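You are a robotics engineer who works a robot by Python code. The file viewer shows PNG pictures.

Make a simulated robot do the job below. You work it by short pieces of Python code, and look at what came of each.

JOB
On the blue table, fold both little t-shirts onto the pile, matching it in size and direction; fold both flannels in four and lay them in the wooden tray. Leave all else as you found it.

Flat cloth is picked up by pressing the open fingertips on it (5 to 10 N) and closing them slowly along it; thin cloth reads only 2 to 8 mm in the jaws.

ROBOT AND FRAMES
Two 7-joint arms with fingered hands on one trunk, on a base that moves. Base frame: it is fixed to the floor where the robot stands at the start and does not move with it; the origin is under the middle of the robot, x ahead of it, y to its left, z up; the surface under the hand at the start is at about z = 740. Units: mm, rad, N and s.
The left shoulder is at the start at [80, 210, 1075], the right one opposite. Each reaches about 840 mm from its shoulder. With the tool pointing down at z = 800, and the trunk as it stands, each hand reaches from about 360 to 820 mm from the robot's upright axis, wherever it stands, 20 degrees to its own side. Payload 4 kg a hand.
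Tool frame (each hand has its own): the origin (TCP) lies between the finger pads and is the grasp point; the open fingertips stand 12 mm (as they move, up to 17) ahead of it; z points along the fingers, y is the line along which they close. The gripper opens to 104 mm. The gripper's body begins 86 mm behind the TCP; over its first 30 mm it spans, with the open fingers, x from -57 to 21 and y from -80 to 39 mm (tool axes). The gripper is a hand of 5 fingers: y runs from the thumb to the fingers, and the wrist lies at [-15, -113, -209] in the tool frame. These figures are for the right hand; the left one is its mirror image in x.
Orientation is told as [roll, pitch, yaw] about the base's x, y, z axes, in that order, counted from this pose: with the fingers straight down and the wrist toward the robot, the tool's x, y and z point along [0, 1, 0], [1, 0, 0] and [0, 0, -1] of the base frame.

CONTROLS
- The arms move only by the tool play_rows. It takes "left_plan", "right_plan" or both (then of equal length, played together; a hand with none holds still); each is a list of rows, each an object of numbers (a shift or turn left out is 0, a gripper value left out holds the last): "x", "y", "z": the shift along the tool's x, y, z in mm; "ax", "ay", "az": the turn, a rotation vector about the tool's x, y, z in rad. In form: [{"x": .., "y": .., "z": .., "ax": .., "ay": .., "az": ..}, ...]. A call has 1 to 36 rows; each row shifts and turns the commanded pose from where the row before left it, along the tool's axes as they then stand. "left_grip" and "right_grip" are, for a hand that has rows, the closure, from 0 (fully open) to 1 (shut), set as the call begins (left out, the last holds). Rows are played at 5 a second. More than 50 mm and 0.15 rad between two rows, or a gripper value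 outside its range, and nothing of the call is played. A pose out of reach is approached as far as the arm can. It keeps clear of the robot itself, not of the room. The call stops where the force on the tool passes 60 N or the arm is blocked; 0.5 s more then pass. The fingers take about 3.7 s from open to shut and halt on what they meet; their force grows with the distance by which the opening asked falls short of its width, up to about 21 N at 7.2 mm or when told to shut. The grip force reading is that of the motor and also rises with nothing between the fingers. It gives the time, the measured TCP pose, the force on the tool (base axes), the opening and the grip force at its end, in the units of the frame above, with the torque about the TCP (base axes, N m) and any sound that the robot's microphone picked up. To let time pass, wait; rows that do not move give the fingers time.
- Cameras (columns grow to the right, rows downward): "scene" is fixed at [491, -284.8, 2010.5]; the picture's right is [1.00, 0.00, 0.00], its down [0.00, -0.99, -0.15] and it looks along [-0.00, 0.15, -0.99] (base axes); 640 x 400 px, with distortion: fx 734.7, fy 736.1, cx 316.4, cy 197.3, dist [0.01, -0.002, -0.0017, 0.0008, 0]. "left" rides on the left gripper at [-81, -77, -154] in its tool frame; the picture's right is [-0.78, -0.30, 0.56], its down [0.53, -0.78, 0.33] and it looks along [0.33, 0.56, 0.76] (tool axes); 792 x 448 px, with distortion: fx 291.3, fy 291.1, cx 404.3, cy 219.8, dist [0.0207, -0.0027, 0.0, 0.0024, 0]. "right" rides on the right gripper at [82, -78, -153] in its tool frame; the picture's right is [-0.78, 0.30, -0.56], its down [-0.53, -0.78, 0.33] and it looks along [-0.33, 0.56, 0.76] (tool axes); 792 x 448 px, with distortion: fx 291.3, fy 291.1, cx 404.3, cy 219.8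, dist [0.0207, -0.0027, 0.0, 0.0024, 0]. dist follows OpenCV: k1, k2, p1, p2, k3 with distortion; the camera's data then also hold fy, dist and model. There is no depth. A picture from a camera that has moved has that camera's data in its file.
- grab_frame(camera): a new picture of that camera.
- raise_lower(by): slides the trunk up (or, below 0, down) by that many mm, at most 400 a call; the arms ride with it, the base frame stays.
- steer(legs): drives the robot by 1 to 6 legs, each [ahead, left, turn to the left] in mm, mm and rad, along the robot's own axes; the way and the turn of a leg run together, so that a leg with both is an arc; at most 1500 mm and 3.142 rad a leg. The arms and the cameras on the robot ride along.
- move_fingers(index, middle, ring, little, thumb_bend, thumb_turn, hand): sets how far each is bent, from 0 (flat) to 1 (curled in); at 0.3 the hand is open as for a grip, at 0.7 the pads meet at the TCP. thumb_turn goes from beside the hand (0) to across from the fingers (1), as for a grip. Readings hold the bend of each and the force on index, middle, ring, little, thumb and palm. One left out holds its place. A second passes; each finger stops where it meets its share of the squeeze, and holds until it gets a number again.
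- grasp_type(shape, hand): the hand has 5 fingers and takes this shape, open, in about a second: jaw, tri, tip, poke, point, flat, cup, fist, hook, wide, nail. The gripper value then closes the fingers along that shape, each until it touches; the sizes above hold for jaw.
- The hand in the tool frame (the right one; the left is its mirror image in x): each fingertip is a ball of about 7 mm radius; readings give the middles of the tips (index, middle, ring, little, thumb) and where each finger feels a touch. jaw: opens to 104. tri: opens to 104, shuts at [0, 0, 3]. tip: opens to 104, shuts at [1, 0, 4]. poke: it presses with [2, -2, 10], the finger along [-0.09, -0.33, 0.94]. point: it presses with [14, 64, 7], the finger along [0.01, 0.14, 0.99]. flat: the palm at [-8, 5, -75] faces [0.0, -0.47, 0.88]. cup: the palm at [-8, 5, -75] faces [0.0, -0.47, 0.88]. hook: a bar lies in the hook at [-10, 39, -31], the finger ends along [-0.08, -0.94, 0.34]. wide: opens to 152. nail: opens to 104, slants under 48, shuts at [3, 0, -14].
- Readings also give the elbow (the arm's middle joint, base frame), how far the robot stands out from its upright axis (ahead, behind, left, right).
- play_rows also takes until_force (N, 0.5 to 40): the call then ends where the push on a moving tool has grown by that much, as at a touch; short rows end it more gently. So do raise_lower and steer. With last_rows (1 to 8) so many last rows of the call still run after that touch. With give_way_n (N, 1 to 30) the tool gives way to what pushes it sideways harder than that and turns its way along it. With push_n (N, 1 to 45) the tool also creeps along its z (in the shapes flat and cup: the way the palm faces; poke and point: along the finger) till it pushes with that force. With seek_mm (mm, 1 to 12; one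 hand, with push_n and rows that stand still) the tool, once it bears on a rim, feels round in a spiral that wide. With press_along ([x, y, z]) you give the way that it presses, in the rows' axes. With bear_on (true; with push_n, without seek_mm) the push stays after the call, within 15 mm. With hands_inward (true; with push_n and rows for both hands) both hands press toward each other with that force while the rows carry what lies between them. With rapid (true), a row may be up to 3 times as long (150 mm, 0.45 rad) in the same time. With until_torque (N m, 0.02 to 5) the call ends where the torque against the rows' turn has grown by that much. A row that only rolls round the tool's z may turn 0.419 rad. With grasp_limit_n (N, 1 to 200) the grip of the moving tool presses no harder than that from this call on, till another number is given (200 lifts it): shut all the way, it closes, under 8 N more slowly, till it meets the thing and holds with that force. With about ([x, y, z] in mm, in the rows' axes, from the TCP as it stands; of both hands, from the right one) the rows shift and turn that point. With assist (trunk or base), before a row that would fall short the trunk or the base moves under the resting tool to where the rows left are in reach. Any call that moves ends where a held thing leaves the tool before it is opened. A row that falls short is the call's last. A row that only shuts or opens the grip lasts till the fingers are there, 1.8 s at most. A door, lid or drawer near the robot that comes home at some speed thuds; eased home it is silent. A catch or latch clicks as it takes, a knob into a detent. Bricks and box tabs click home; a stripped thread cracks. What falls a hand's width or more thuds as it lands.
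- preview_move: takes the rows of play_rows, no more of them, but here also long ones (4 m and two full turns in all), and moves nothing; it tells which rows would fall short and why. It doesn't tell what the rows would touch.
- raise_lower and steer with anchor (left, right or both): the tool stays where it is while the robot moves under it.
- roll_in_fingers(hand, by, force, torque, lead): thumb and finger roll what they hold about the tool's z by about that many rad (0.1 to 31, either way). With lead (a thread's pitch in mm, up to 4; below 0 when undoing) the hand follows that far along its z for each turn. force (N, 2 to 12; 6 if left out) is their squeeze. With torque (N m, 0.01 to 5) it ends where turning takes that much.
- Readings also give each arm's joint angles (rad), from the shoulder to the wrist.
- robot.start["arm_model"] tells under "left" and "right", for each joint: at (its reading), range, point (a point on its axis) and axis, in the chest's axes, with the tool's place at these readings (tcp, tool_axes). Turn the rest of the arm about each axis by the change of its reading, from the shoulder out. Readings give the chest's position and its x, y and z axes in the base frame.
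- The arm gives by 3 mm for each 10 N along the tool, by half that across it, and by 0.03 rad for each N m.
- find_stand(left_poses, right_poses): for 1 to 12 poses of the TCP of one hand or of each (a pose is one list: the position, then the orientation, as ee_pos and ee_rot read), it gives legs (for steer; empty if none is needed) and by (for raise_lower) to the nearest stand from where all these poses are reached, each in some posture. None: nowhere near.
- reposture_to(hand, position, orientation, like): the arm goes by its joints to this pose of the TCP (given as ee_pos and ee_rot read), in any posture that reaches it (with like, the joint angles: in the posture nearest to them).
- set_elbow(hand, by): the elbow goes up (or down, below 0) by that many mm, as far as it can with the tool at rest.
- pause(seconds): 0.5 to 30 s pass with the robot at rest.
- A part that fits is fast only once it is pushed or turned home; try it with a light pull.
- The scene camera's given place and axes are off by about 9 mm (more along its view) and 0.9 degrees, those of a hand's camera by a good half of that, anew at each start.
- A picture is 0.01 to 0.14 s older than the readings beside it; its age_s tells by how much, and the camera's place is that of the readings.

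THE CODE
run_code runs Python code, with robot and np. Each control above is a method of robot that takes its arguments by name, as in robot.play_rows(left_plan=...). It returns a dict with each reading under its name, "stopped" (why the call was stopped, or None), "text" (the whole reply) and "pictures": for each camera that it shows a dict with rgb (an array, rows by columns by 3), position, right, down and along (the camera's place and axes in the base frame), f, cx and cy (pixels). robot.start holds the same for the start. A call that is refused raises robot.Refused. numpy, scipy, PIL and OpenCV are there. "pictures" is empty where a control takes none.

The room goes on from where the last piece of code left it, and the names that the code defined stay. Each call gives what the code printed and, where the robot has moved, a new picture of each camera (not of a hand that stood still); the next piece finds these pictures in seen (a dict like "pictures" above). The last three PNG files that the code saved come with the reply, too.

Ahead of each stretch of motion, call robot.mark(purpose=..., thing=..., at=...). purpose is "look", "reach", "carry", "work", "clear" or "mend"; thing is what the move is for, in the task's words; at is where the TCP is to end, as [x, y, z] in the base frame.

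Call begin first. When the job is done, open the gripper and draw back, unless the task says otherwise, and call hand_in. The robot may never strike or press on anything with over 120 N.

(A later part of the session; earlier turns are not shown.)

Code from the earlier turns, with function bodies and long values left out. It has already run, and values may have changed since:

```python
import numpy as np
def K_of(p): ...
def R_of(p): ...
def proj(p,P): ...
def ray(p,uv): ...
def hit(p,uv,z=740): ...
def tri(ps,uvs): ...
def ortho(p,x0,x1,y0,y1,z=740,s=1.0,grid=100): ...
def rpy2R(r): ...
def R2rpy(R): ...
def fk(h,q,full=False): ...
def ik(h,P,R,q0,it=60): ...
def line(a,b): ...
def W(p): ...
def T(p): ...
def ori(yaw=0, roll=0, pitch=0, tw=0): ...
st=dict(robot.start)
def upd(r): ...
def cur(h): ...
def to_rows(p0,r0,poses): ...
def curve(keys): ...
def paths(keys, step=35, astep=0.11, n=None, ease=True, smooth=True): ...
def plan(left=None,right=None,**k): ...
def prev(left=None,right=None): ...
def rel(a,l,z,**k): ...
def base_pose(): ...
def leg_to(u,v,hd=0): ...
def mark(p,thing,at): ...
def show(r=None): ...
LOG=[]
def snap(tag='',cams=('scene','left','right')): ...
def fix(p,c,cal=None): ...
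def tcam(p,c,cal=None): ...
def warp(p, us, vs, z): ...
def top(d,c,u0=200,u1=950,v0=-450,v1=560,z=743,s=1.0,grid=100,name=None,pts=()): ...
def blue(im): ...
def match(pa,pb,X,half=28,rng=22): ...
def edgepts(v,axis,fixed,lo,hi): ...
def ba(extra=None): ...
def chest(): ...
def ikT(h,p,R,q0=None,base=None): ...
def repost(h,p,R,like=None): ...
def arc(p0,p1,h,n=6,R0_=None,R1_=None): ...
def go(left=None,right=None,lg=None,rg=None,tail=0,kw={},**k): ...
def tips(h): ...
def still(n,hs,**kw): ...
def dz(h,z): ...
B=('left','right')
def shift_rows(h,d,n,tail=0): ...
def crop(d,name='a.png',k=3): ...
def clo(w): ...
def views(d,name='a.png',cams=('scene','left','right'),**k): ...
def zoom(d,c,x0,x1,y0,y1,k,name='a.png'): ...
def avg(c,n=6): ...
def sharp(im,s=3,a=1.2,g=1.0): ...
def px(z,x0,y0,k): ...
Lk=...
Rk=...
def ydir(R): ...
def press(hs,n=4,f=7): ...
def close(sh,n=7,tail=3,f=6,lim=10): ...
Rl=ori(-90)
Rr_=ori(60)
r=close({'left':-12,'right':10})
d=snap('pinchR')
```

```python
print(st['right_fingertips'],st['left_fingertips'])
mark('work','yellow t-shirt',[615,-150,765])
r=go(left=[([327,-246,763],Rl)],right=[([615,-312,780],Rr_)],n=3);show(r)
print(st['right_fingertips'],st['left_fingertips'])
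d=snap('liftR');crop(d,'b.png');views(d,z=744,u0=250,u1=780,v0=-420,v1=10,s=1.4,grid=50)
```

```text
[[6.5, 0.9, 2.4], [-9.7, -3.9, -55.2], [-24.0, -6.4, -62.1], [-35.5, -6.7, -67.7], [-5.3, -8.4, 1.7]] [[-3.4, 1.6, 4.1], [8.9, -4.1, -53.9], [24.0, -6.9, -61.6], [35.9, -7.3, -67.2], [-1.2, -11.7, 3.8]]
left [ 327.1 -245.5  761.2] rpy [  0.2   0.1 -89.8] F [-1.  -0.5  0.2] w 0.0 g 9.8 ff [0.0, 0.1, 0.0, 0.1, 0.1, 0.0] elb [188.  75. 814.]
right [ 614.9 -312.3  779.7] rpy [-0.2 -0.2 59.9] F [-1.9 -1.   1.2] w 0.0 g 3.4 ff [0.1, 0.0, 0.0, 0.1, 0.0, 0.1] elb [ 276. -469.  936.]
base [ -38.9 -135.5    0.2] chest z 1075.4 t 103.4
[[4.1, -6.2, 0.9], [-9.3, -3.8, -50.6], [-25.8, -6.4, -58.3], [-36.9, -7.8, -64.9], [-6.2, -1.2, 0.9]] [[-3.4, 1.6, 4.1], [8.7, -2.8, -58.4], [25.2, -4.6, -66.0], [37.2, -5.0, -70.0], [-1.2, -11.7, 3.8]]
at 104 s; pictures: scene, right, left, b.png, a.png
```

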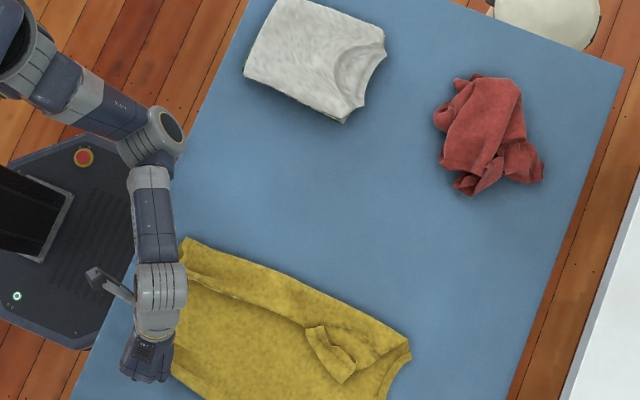

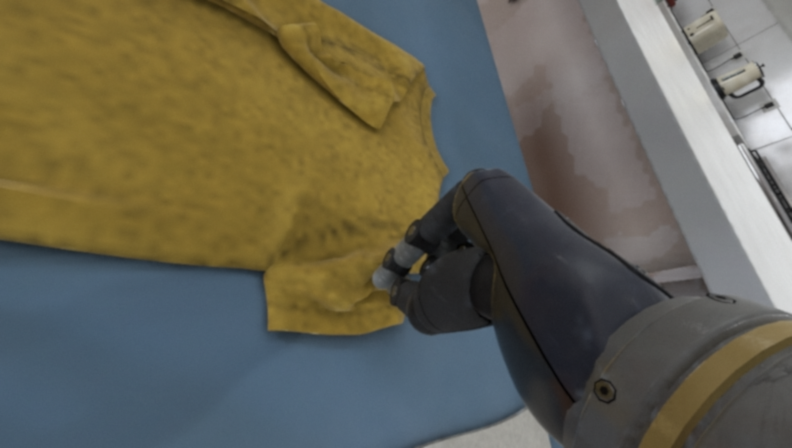

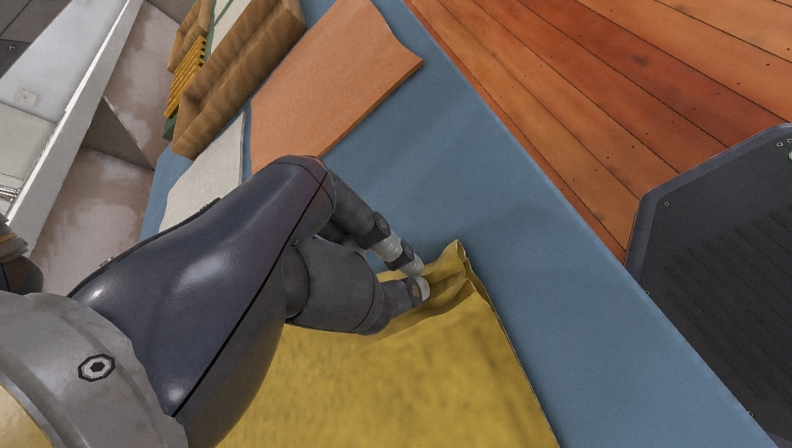

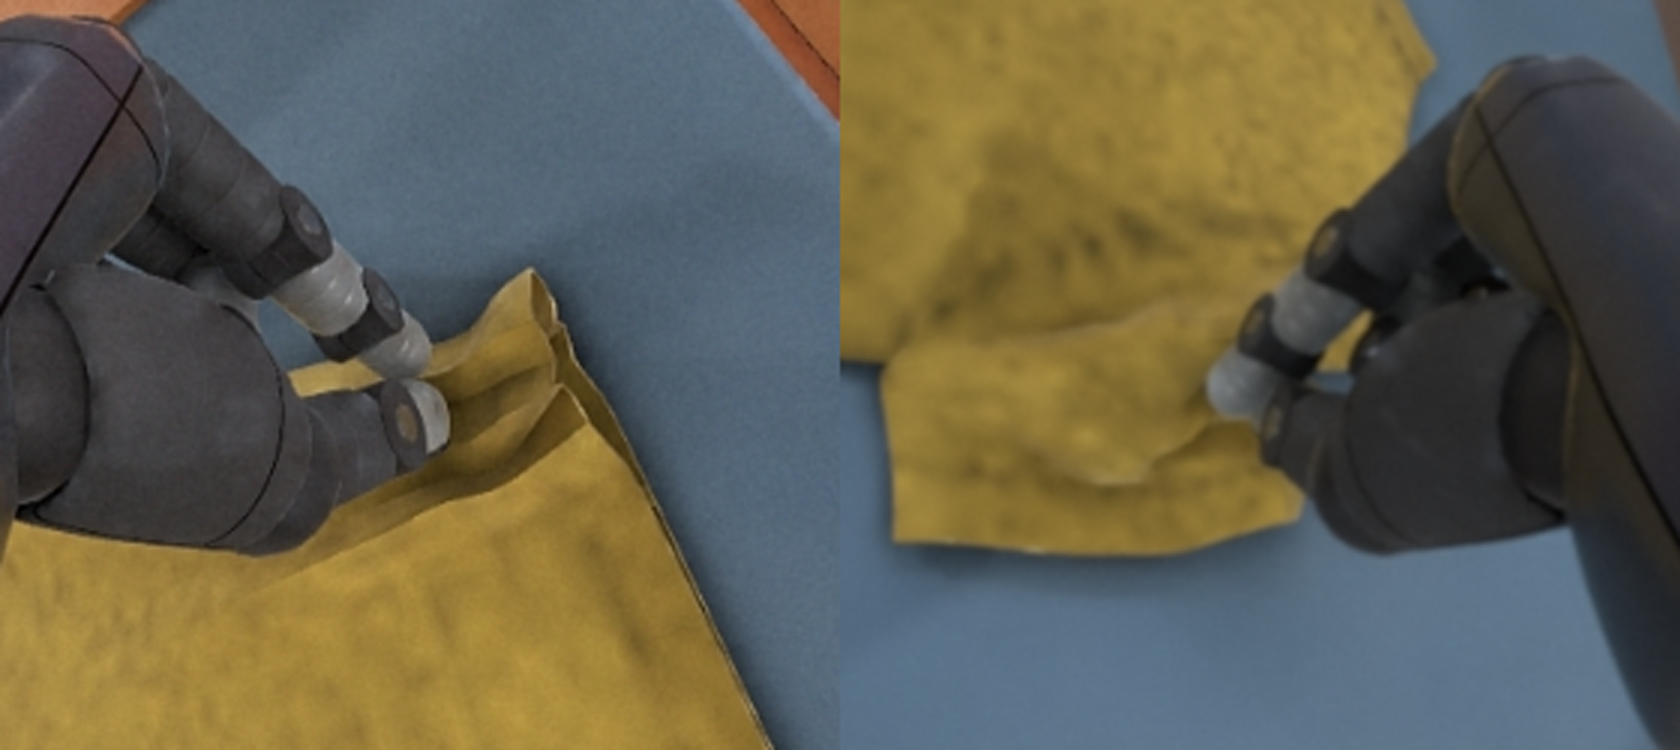

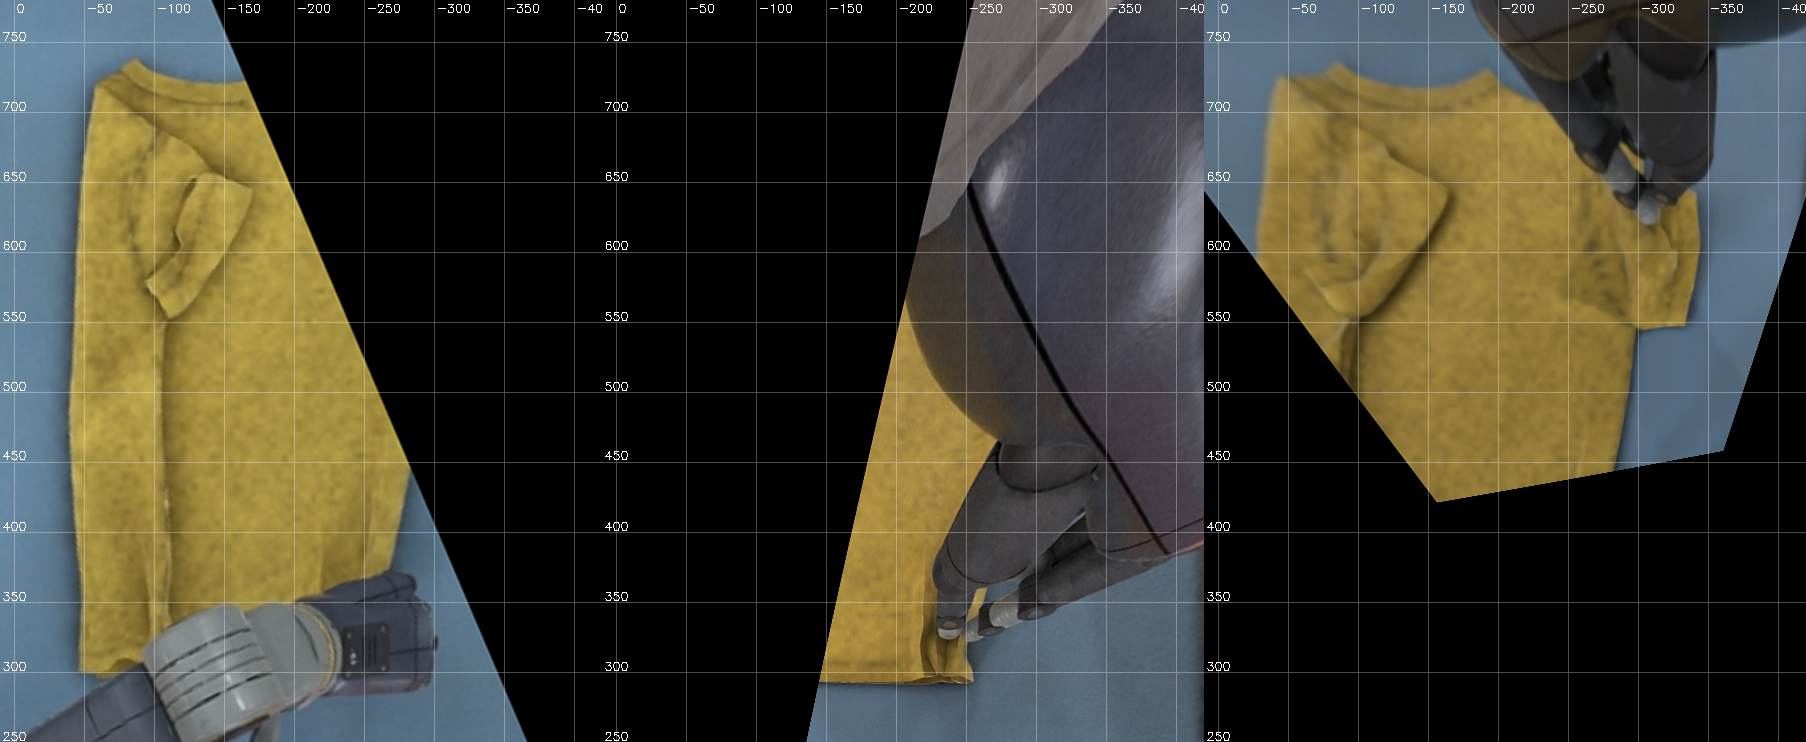

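```python
mark('mend','yellow t-shirt',[600,-315,753])
r=upd(robot.grasp_type(shape='jaw',hand='right'))
r=go(left=[([328,-246,775],Rl)],right=[([600,-318,785],ori(80))],lg=clo(38),rg=clo(54),tail=4);show(r)
d=snap('hovR2');crop(d,'b.png');views(d,z=750,u0=250,u1=700,v0=-400,v1=-150,s=2,grid=20,cams=('left','right'))
```

```text
left [ 327.6 -245.8  775.3] rpy [  0.1   0.1 -89.8] F [-0.   0.3  1.3] w 39.2 g 0.0 ff [0.1, 0.1, 0.0, 0.0, 0.0, 0.0] elb [197.  73. 818.]
right [ 600.5 -317.5  785. ] rpy [ 0.  -0.4 79.9] F [-0.1 -0.9  0.3] w 54.8 g 0.1 ff [0.1, 0.0, 0.0, 0.0, 0.0, 0.1] elb [ 295. -455.  960.]
base [ -38.9 -135.5    0.2] chest z 1075.4 t 107.4
at 107 s; pictures: scene, right, left, b.png, a.png
```

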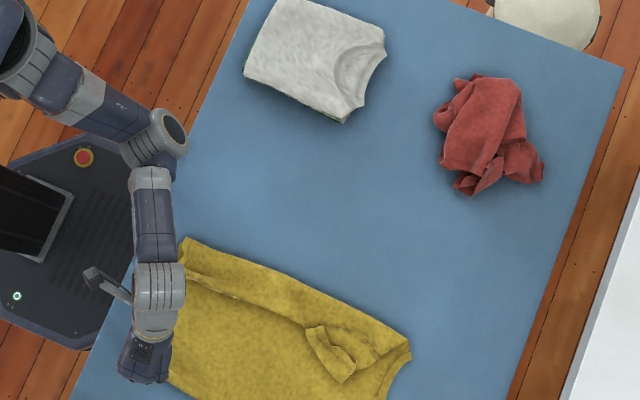

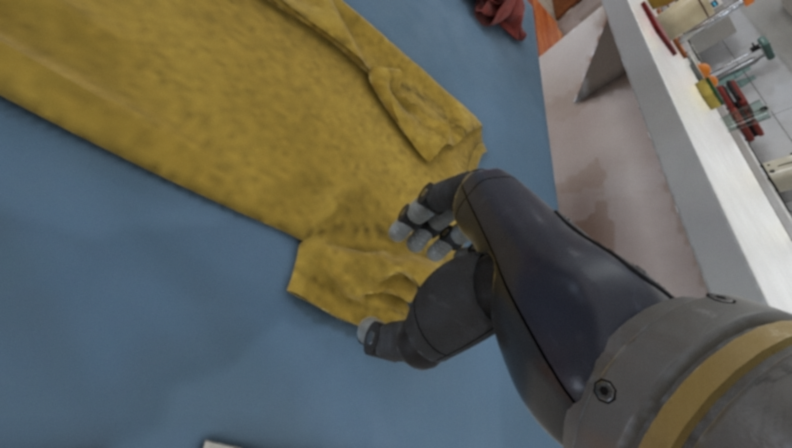

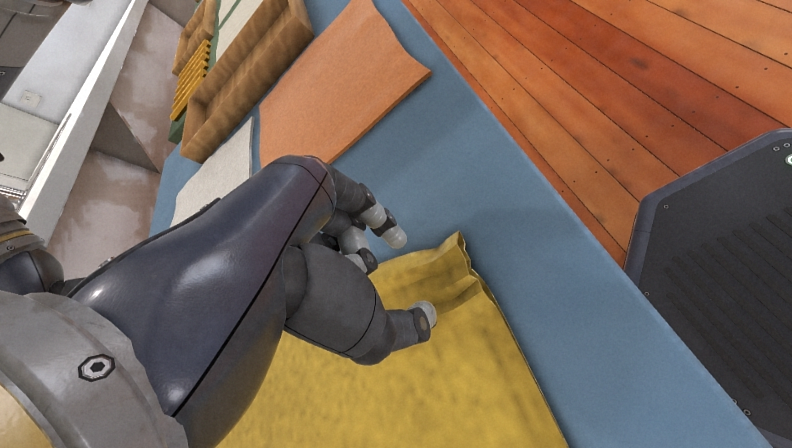

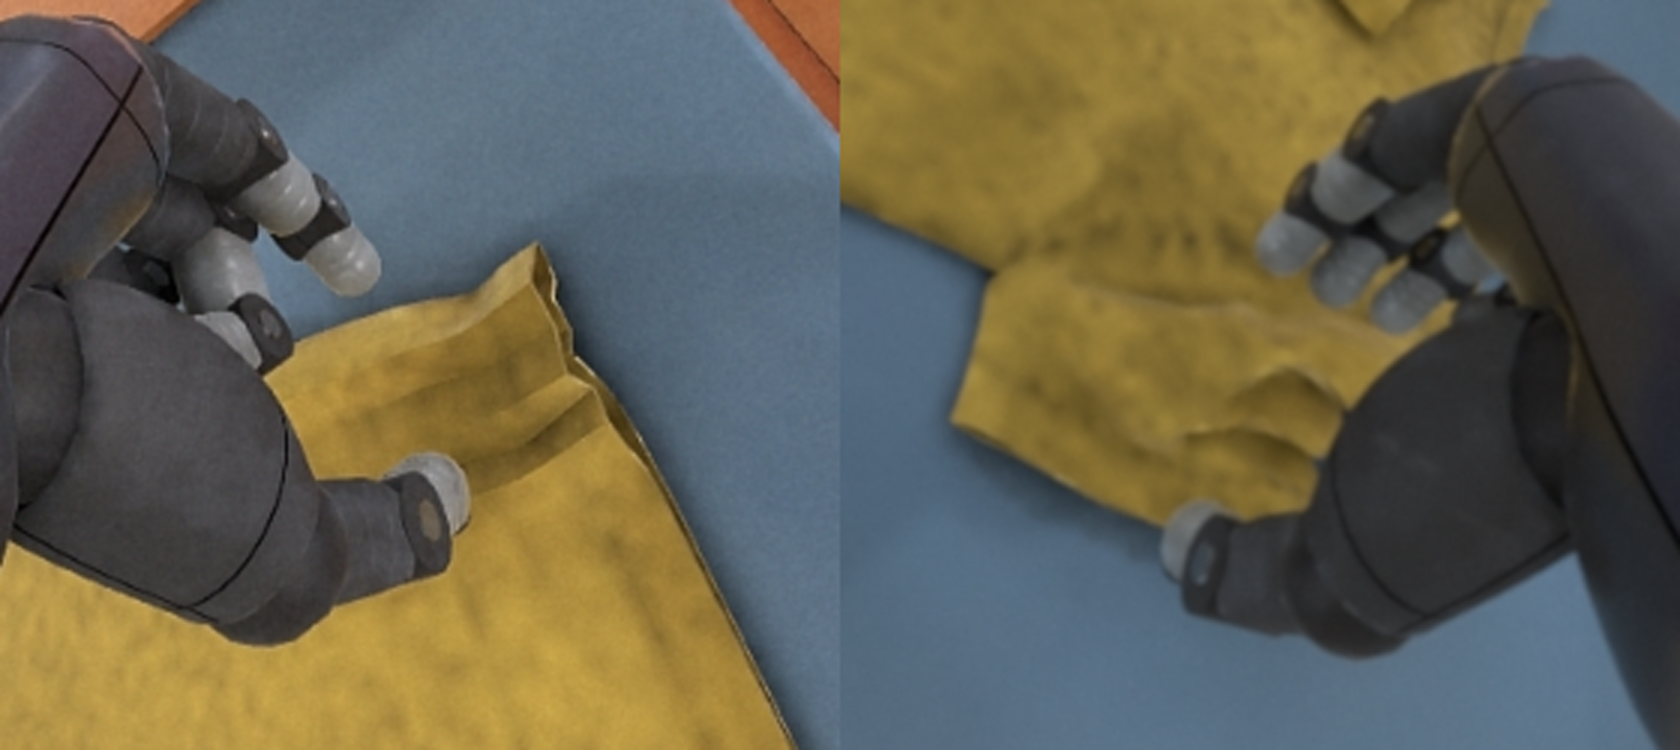

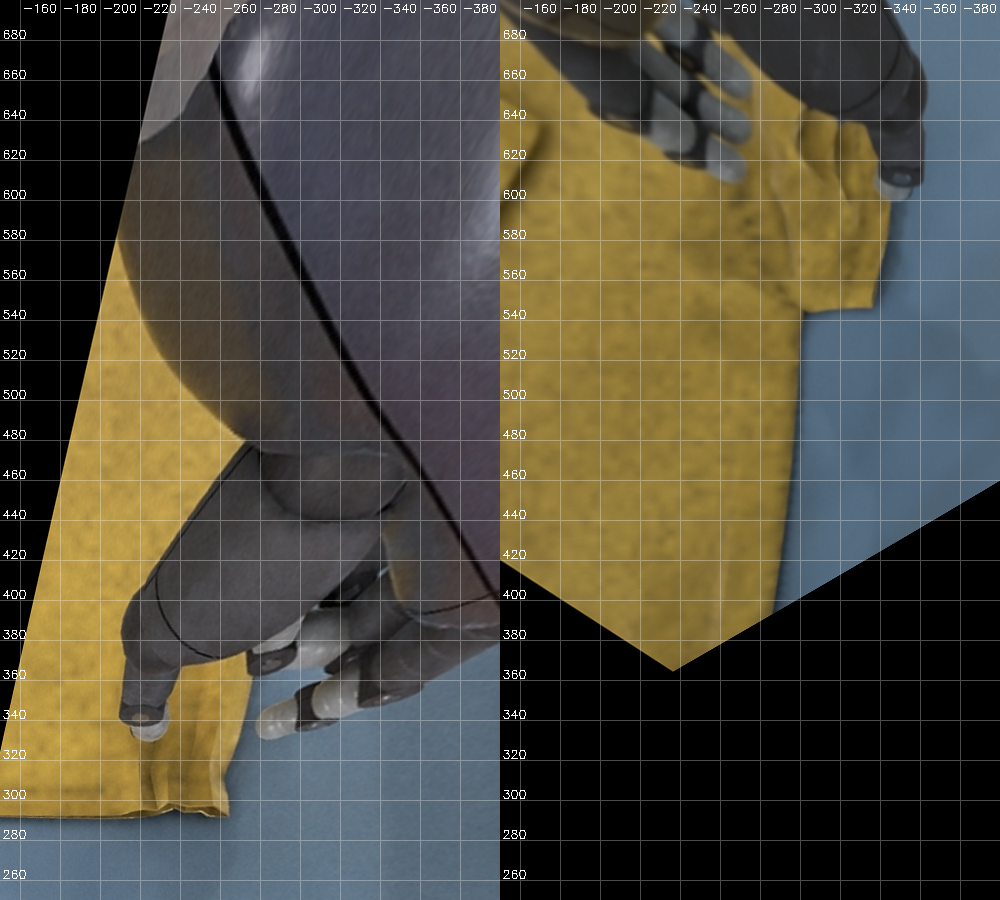

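```python
Lc=tcam(d['left'],'left')
def hitplane(p,uv,ax,val):
    dd=ray(p,uv);o=np.array(p['position']);return o+dd*((val-o[ax])/dd[:,ax])[:,None]
pp=[px(q,280,150,3) for q in[(538,243),(556,300),(575,355),(568,378),(597,390),(612,425),(645,455),(740,640),(797,745)]]
print(hit(Lc,pp[-3:],743).round(1))
for u in(293,297): print(hitplane(Lc,pp,0,u).round(1)[:,1:].tolist())
print(tri([Lc,tcam(LOG[-2]['left'],'left')],[px((538,243),280,150,3),px((533,270),280,150,3)]))
zoom(d,'left',390,510,210,320,9);
views(d,'b.png',z=744,u0=250,u1=780,v0=-420,v1=10,s=1.4,grid=50,cams=('scene','right'))
```

```text
[[ 293.6 -213.9  743. ]
 [ 293.4 -178.6  743. ]
 [ 292.8 -161.8  743. ]]
[[-265.8, 745.8], [-247.5, 754.3], [-232.8, 760.2], [-225.3, 772.0], [-225.6, 756.8], [-217.9, 758.4], [-213.3, 745.5], [-178.5, 744.5], [-161.7, 742.2]]
[[-274.4, 729.1], [-254.5, 738.4], [-238.4, 744.9], [-230.2, 757.8], [-230.6, 741.2], [-222.1, 742.9], [-217.1, 728.7], [-179.1, 727.7], [-160.8, 725.2]]
(array([ 228.77964622, -129.8848248 , 1001.94741135]), [14630.694496313032, 14635.79836868795])
at 107 s; pictures: a.png, b.png
```

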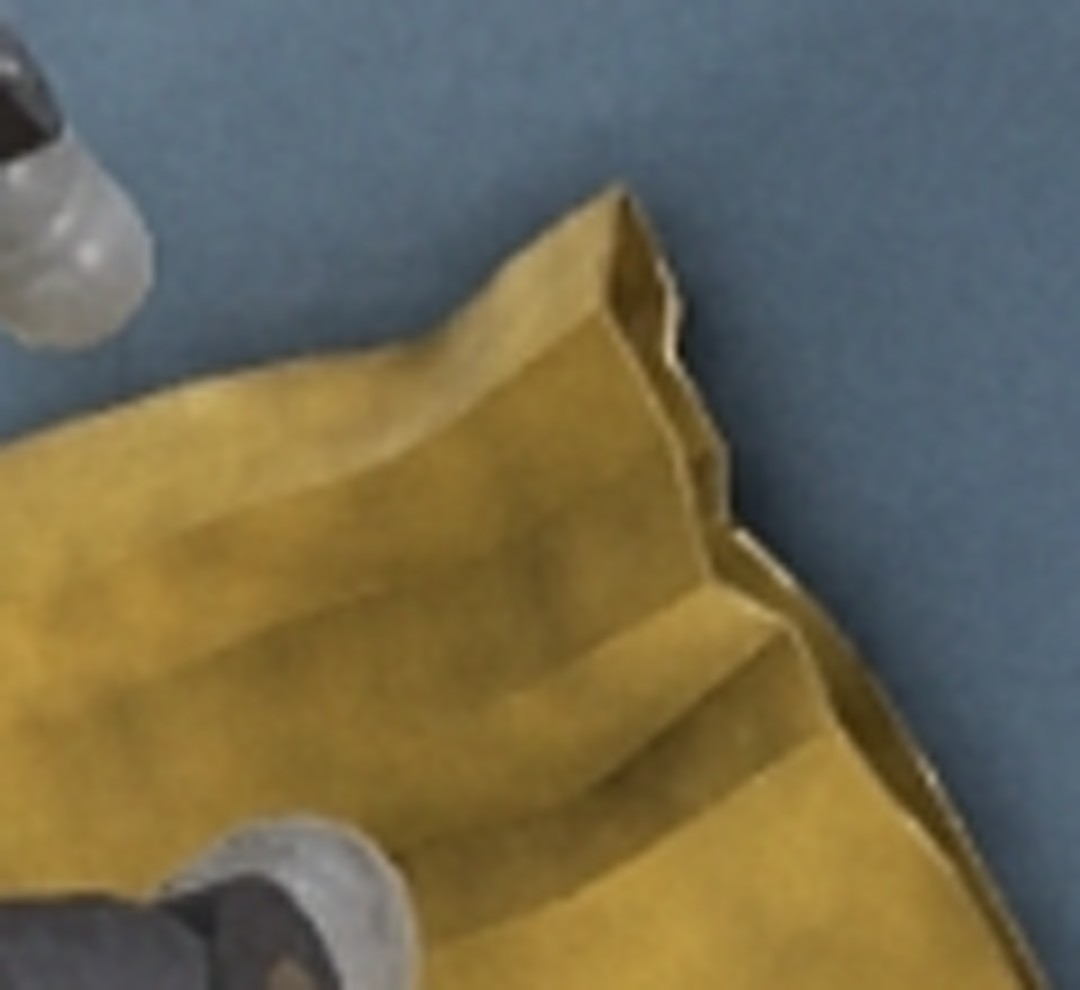

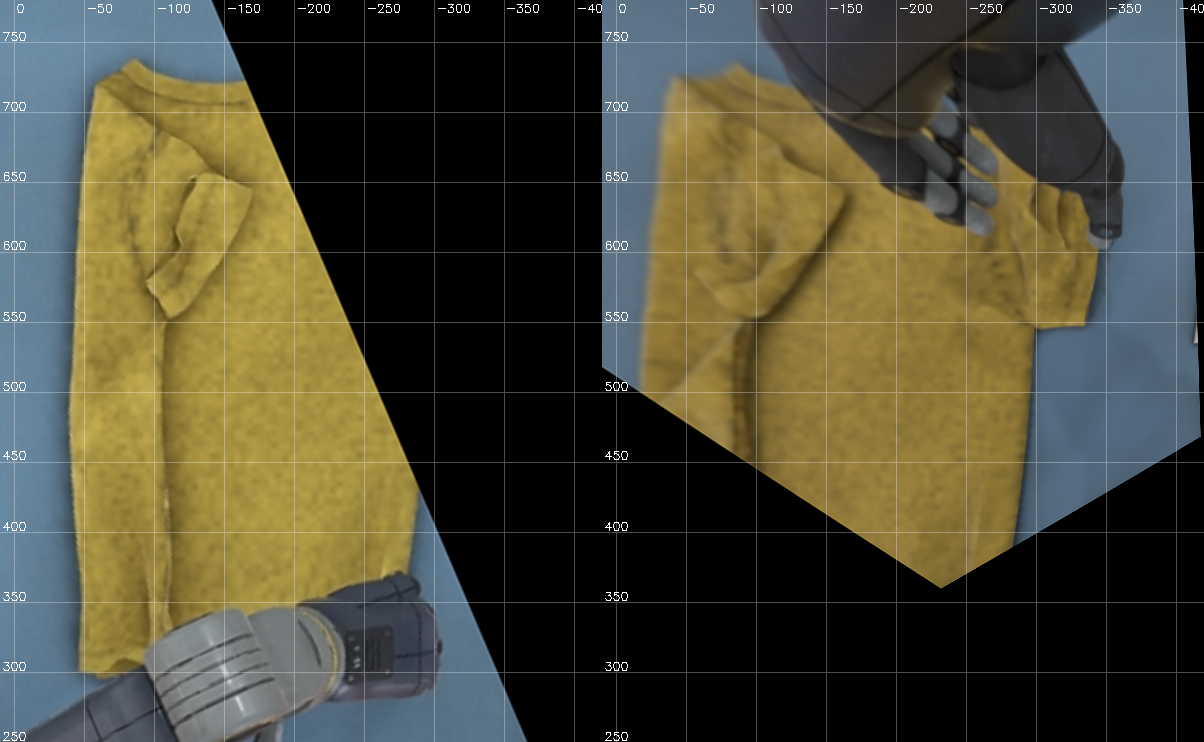

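```python
Rr_=ori(80)
r=go(left=[([326,-246,764],Rl),([326,-246,753],Rl)],right=[([603,-300,766],Rr_),([603,-300,755],Rr_)],step=15)
r=press(B,f=6);show(r)
for h in B: print(tips(h)[[0,4]].round())
r=close({'left':-8,'right':24},n=9,f=6,lim=8)
print(st['right_fingertips'],st['left_fingertips'])
d=snap('pinchR2');crop(d)
```

```text
left [ 325.8 -245.9  751.5] rpy [ -0.1   0.2 -90.1] F [0.4 1.1 8.4] w 37.7 g 0.1 ff [0.0, 0.1, 0.0, 0.0, 0.0, 0.0] elb [184.  76. 811.]
right [ 603.1 -299.8  753.4] rpy [ 0.1  0.1 80.4] F [ 0.1 -3.3  6.8] w 55.1 g 0.2 ff [0.0, 0.0, 0.0, 0.0, 0.0, 0.0] elb [ 298. -439.  953.]
base [ -38.9 -135.5    0. ] chest z 1075.5 t 109.8
[[ 326. -272.  747.]
 [ 326. -218.  749.]]
[[ 603. -266.  749.]
 [ 597. -335.  751.]]
left tips [[323.1, -245.4, 747.0], [325.4, -228.6, 748.9]] w 0.0 g 8.4
right tips [[601.2, -272.1, 749.4], [604.4, -289.6, 750.7]] w 0.0 g 7.9
[[6.3, 3.8, 4.9], [-11.1, 4.9, 3.7], [-27.6, 0.5, 0.7], [-42.8, 1.4, -12.1], [0.3, -13.0, 3.7]] [[-3.2, 6.8, 4.7], [8.7, -4.1, -58.3], [24.2, -6.2, -63.6], [36.3, -6.4, -70.3], [-0.9, -10.0, 2.8]]
at 113 s; pictures: scene, right, left, a.png
```

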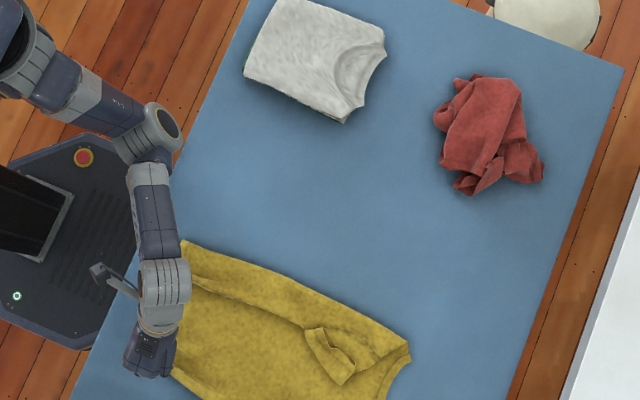

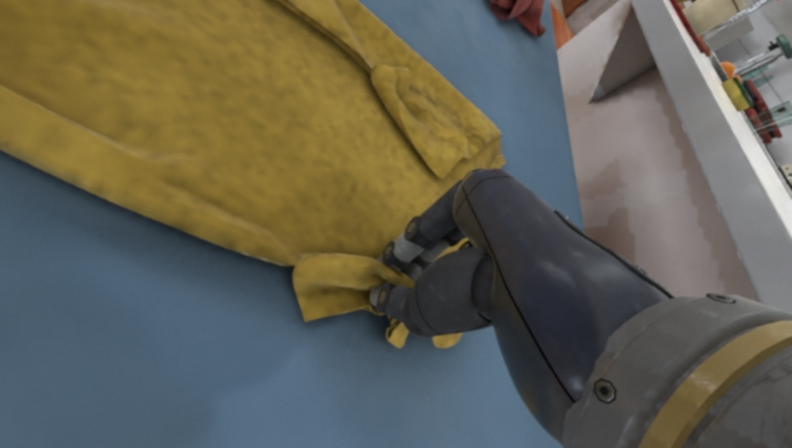

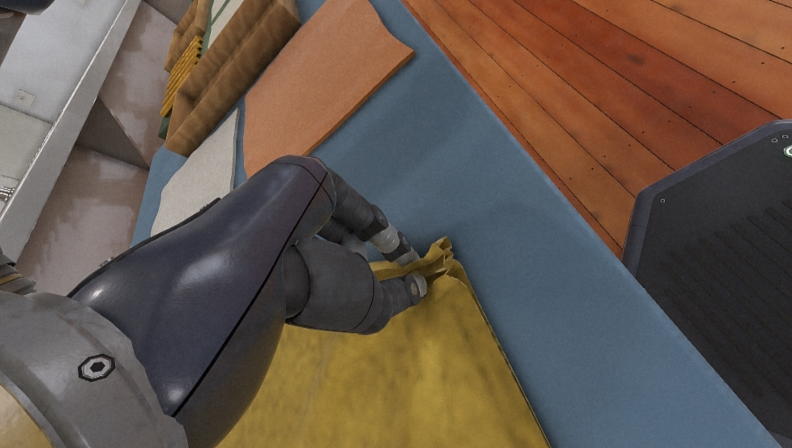

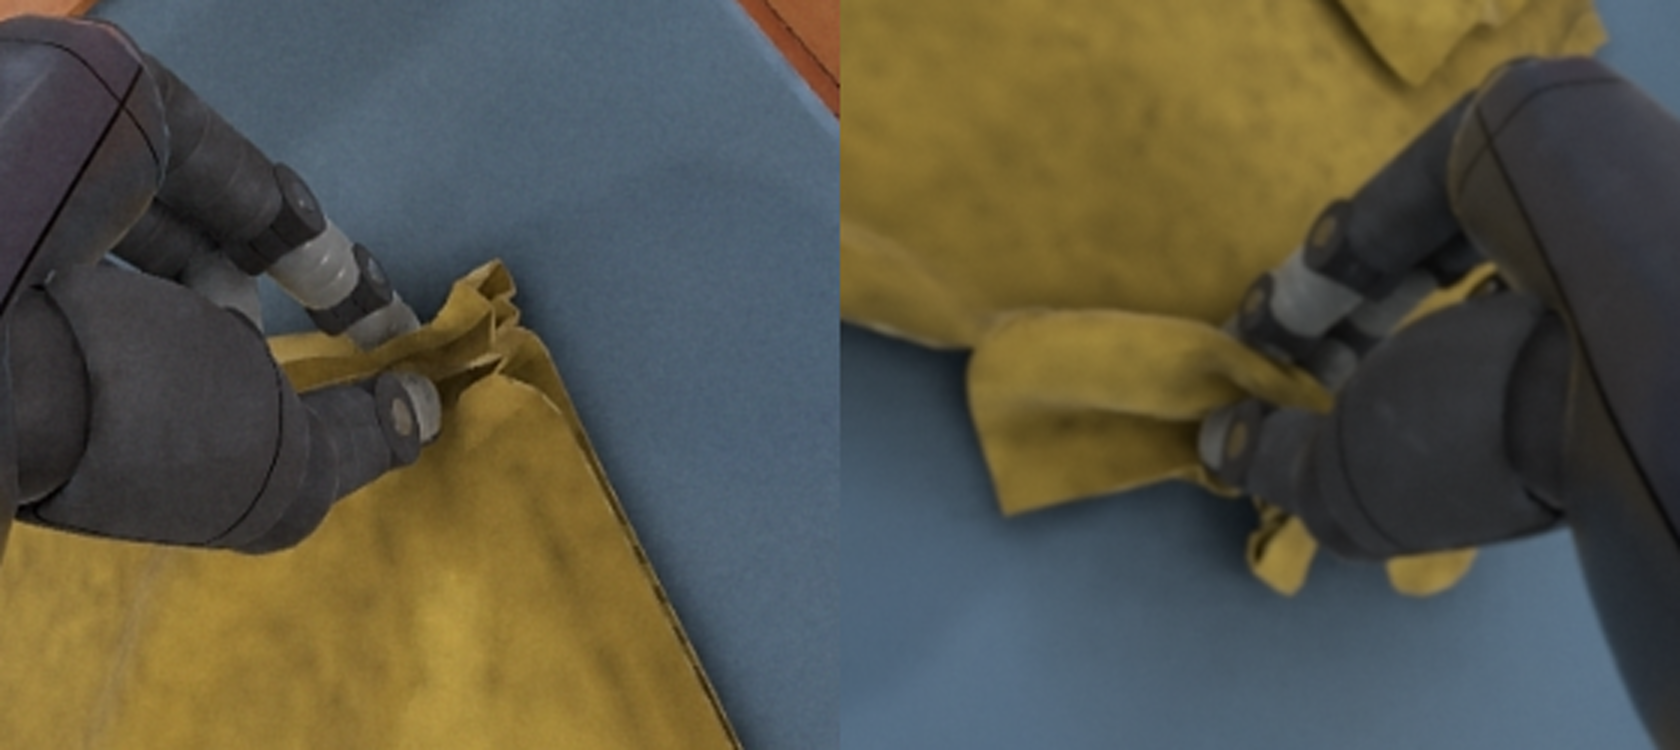

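```python
mark('work','yellow t-shirt',[608,-172,765])
r=go(left=[([326,-233,764],Rl),([326,-222,770],ori(-90,0,8)),([326,-210,768],ori(-90,0,16)),([326,-203,763],ori(-90,0,20))],right=[([607,-268,778],Rr_),([608,-235,797],Rr_),([608,-198,790],ori(80,0,-5)),([608,-176,766],ori(80,0,-10))],step=16);show(r)
d=snap('foldR');views(d,z=747,u0=250,u1=780,v0=-350,v1=10,s=1.6,grid=50)
```

```text
left [ 325.6 -202.4  760.4] rpy [  0.  -19.8 -90. ] F [-0.8  0.6  1. ] w 0.0 g 7.9 ff [0.0, 0.0, 0.1, 0.0, 0.0, 0.0] elb [100.  97. 782.]
right [ 608.2 -175.5  763. ] rpy [-0.4 10.1 80. ] F [-0.8 -1.4  2.2] w 0.0 g 8.2 ff [0.0, 0.0, 0.1, 0.0, 0.1, 0.0] elb [ 324. -357.  978.]
base [ -38.9 -135.5    0. ] chest z 1075.4 t 115.5
at 116 s; pictures: scene, right, left, a.png
```

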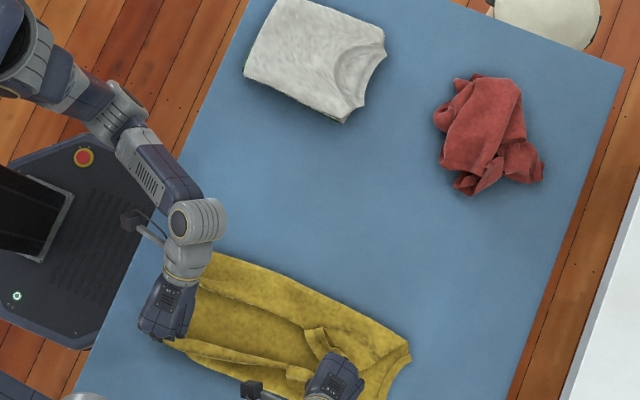

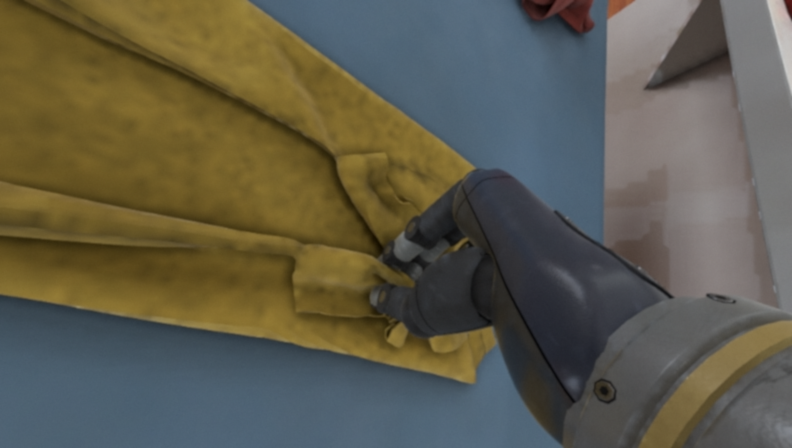

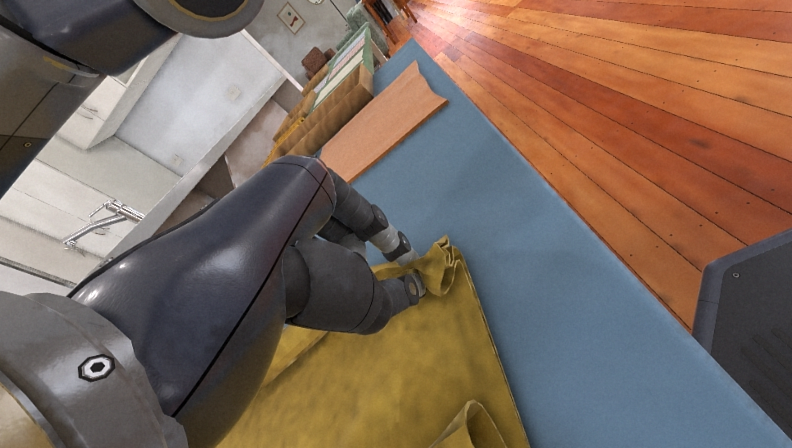

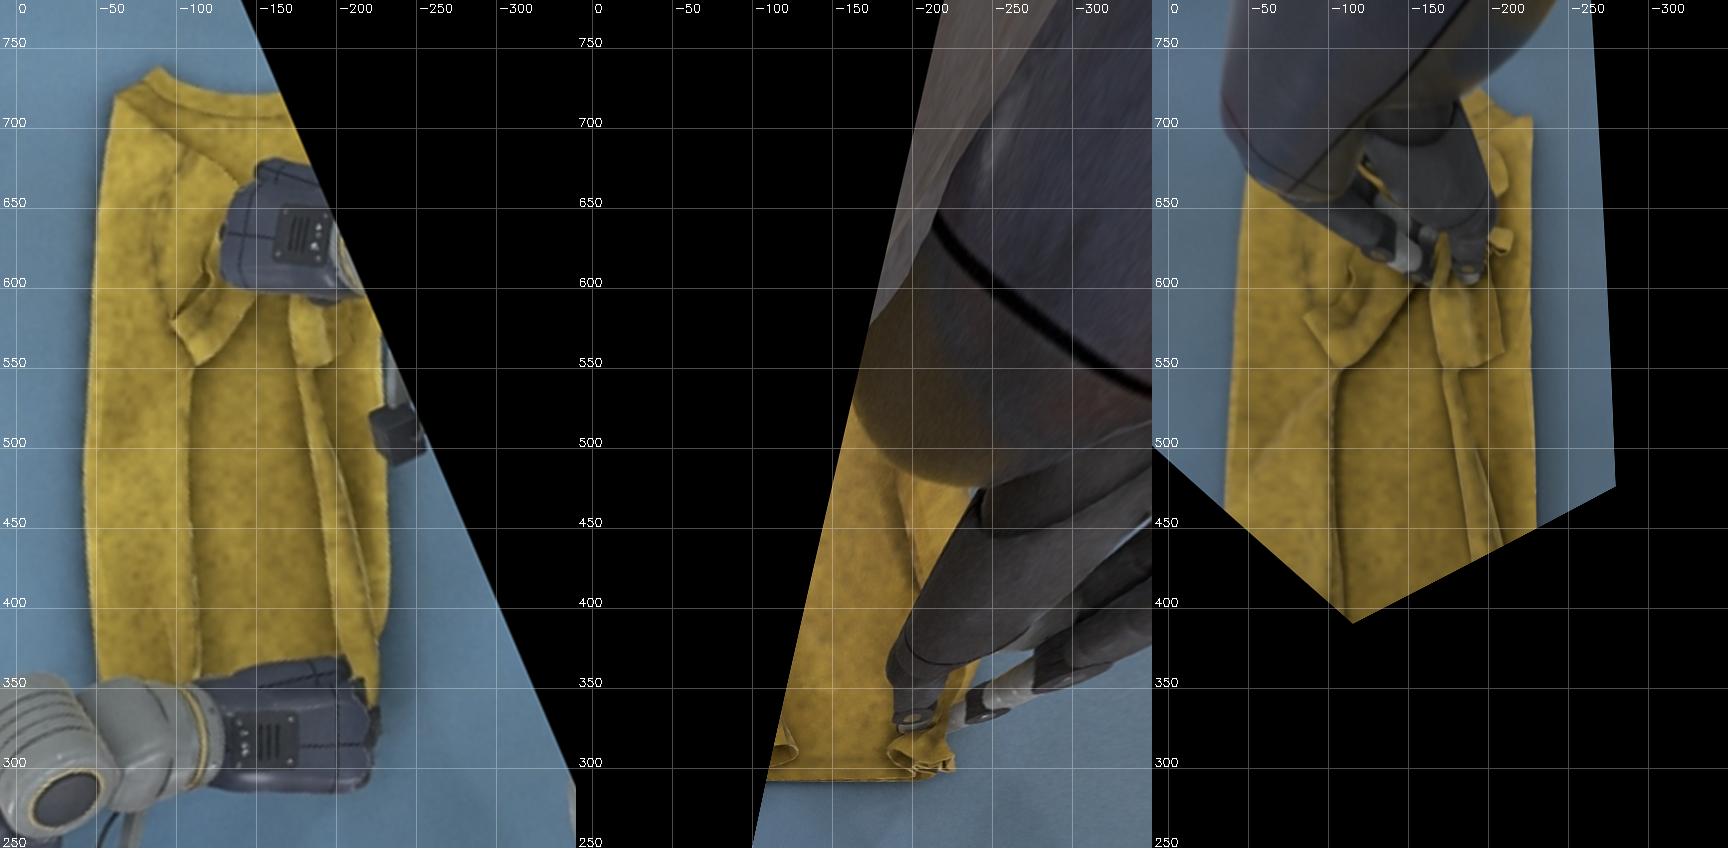

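```python
Rl2=ori(-90,0,20);Rr2=ori(80,0,-10)
r=go(left=[([322,-191,760],Rl2)],right=[([610,-172,761],Rr2)],n=2)
mark('clear','yellow t-shirt',[620,-170,830])
r=still(4,B,left_grip=clo(26),right_grip=clo(26))
r=go(left=[([322,-168,757],Rl2),([330,-150,790],ori(-80,0,10)),([400,-40,850],ori(-50))],right=[([611,-152,763],Rr2),([615,-150,795],ori(75)),([640,-200,850],ori(40))],step=28);show(r)
d=snap('strip');views(d,z=747,u0=250,u1=780,v0=-300,v1=10,s=1.8,grid=50)
```

```text
left [400.6 -39.7 848.6] rpy [ -0.4  -0.3 -50.2] F [-0.2  0.7  1.2] w 27.8 g 0.0 ff [0.0, 0.0, 0.0, 0.0, 0.0, 0.1] elb [177. 126. 812.]
right [ 639.2 -199.6  850.6] rpy [ 0.2 -0.1 40.2] F [-0.9 -0.2  1. ] w 25.9 g 0.0 ff [0.0, 0.0, 0.1, 0.0, 0.0, 0.0] elb [ 309. -420.  964.]
base [ -38.9 -135.5    0.2] chest z 1075.5 t 121.4
at 121 s; pictures: scene, right, left, a.png
```

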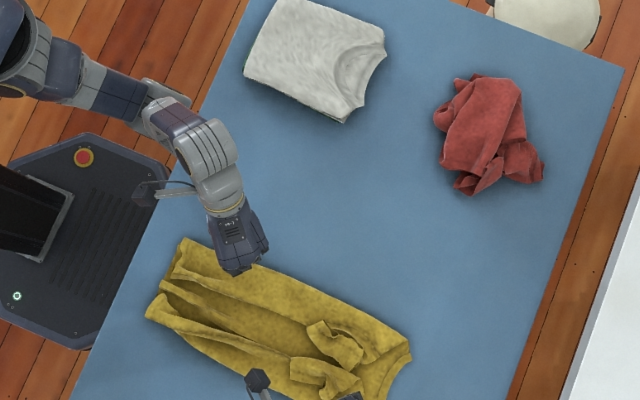

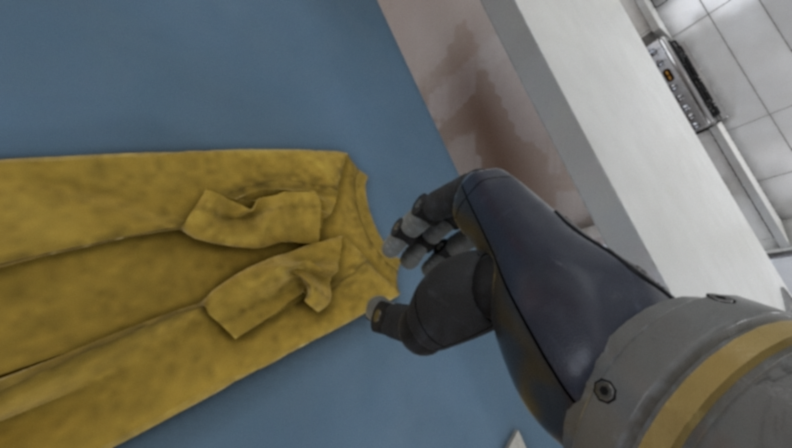

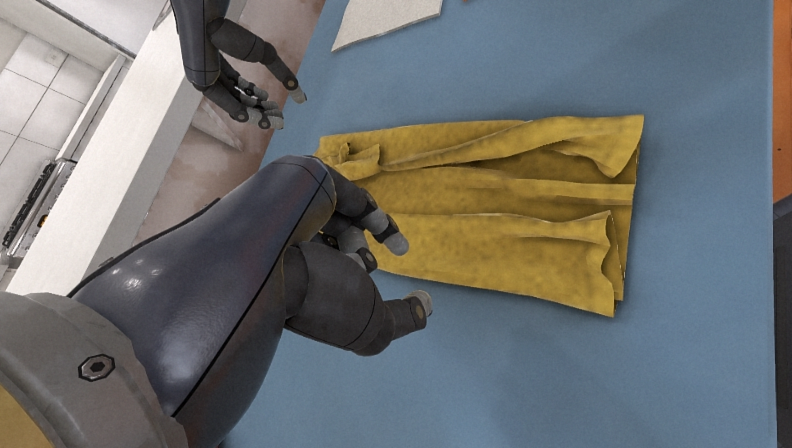

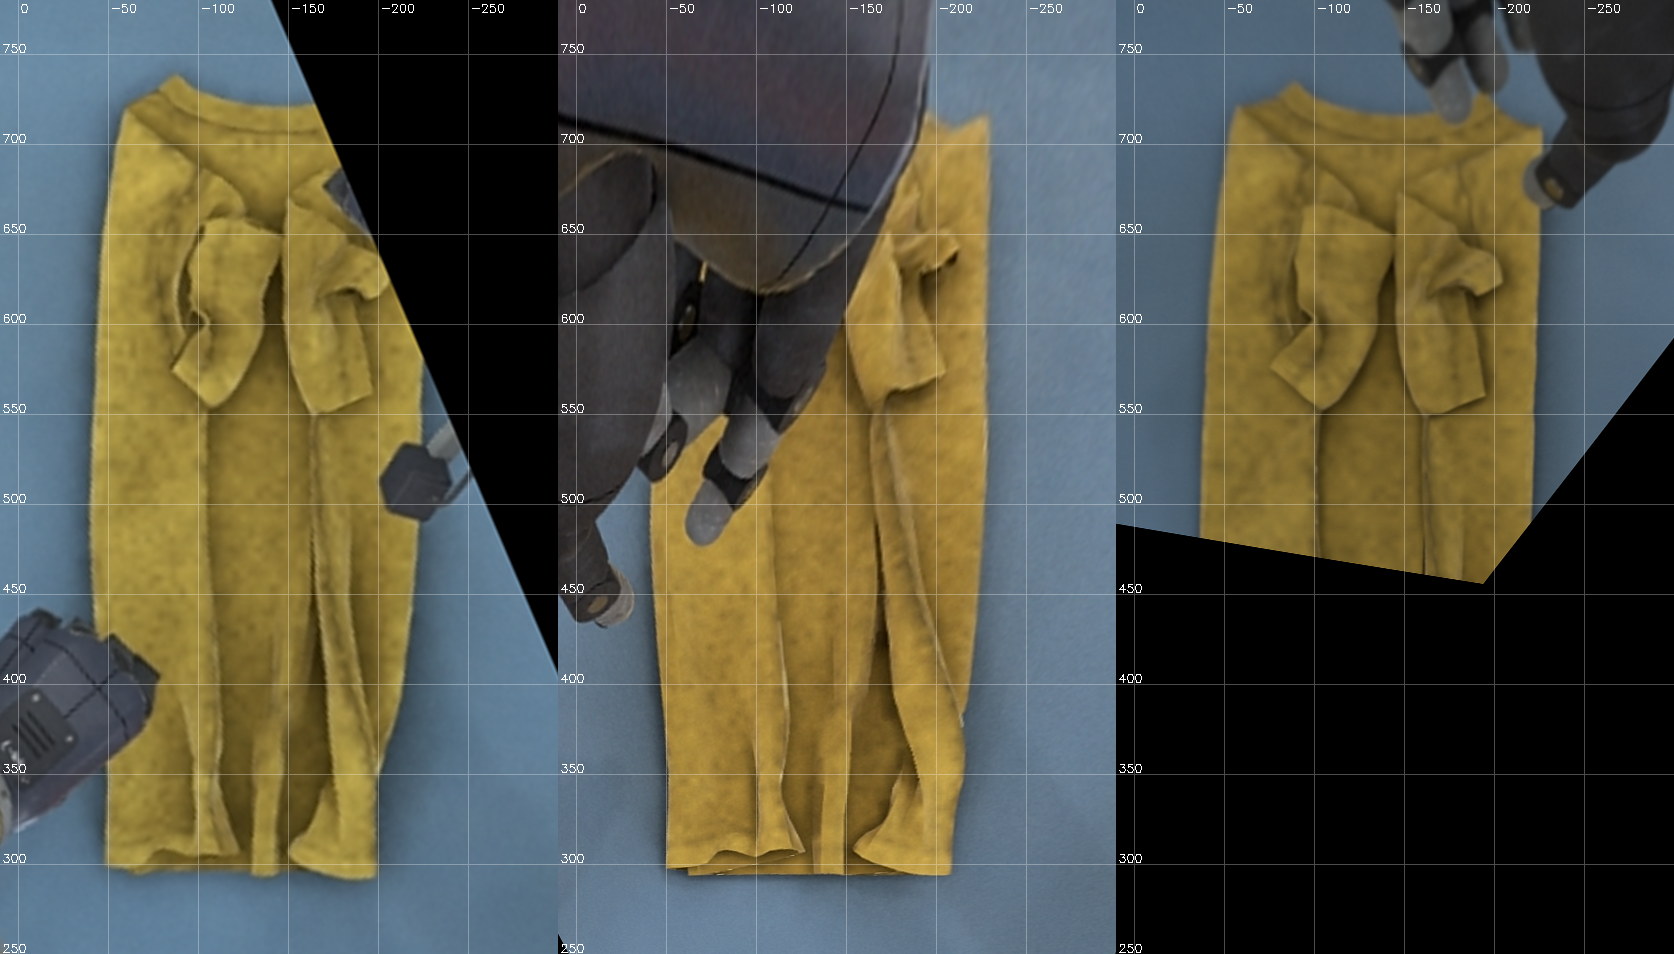

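```python
for yw,ro in((0,22),(15,15),(20,20)):
    Rl=ori(-yw,-ro);Rr_=ori(yw,ro)
    pts=[(332,790),(332,753),(354,753),(400,830),(520,880),(620,840),(672,772),(700,772)]
    Lk=[([400,-40,830],Rl)]+[([u,-72+(8 if u>360 else 0),z],Rl) for u,z in pts];Rk=[([450,-230,840],Rr_)]+[([u,-180-(15 if u>360 else 0),z],Rr_) for u,z in pts]
    print(yw,ro,prev(Lk,Rk).split('left fingertips')[0])
```

```text
0 22 every row is in reach

15 15 every row is in reach

20 20 every row is in reach
at 121 s; pictures: scene
```

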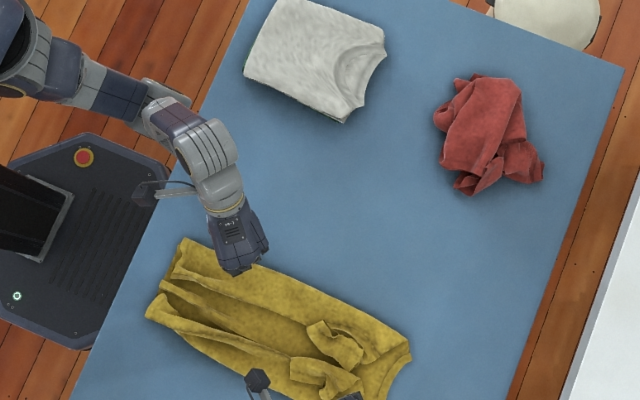

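```python
mark('reach','yellow t-shirt',[332,-178,753])
r=upd(robot.grasp_type(shape='tip',hand='right'))
Rl=ori(-4,-20);Rr_=ori(4,20)
r=go(left=[([370,-45,830],ori(-25,-12)),([334,-70,785],Rl),([333,-72,758],Rl)],right=[([470,-220,835],ori(20,12)),([332,-180,788],Rr_),([330,-178,760],Rr_)],lg=clo(53),rg=clo(53),step=32,tail=1)
r=press(B,n=7,f=7);show(r)
for h in B: print(tips(h)[[0,4]].round())
r=close({'left':22,'right':22},n=9,f=7,lim=10)
print(st['right_fingertips'],st['left_fingertips'])
d=snap('pinchH');crop(d)
```

```text
left [332.7 -72.9 752.9] rpy [-19.7   0.   -4. ] F [-1.2  1.6  6.8] w 53.6 g 0.0 ff [0.0, 0.0, 0.0, 0.0, 0.1, 0.0] elb [-22.  72. 781.]
right [ 329.7 -177.2  755.7] rpy [19.8  0.   3.7] F [-1.  -2.1  6.2] w 54.0 g 0.1 ff [0.0, 0.0, 0.1, 0.0, 0.0, 0.0] elb [ -36. -278.  792.]
base [ -38.9 -135.5    0.2] chest z 1075.2 t 128.1
[[366. -77. 749.]
 [298. -72. 751.]]
[[ 364. -173.  753.]
 [ 296. -178.  753.]]
left tips [[359.9, -78.8, 749.5], [340.6, -76.4, 749.9]] w 0.0 g 10.1
right tips [[347.0, -171.7, 755.4], [328.7, -174.1, 752.6]] w 9.6 g 10.0
[[3.5, -3.9, 0.5], [-9.0, -3.4, -54.3], [-24.4, -7.0, -61.8], [-36.3, -8.0, -67.8], [1.4, -22.3, 2.7]] [[-1.7, 6.0, 4.8], [7.3, -2.3, -52.3], [24.9, -7.7, -59.7], [35.3, -6.3, -65.8], [-0.9, -13.4, 4.0]]
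at 131 s; pictures: scene, right, left, a.png
```

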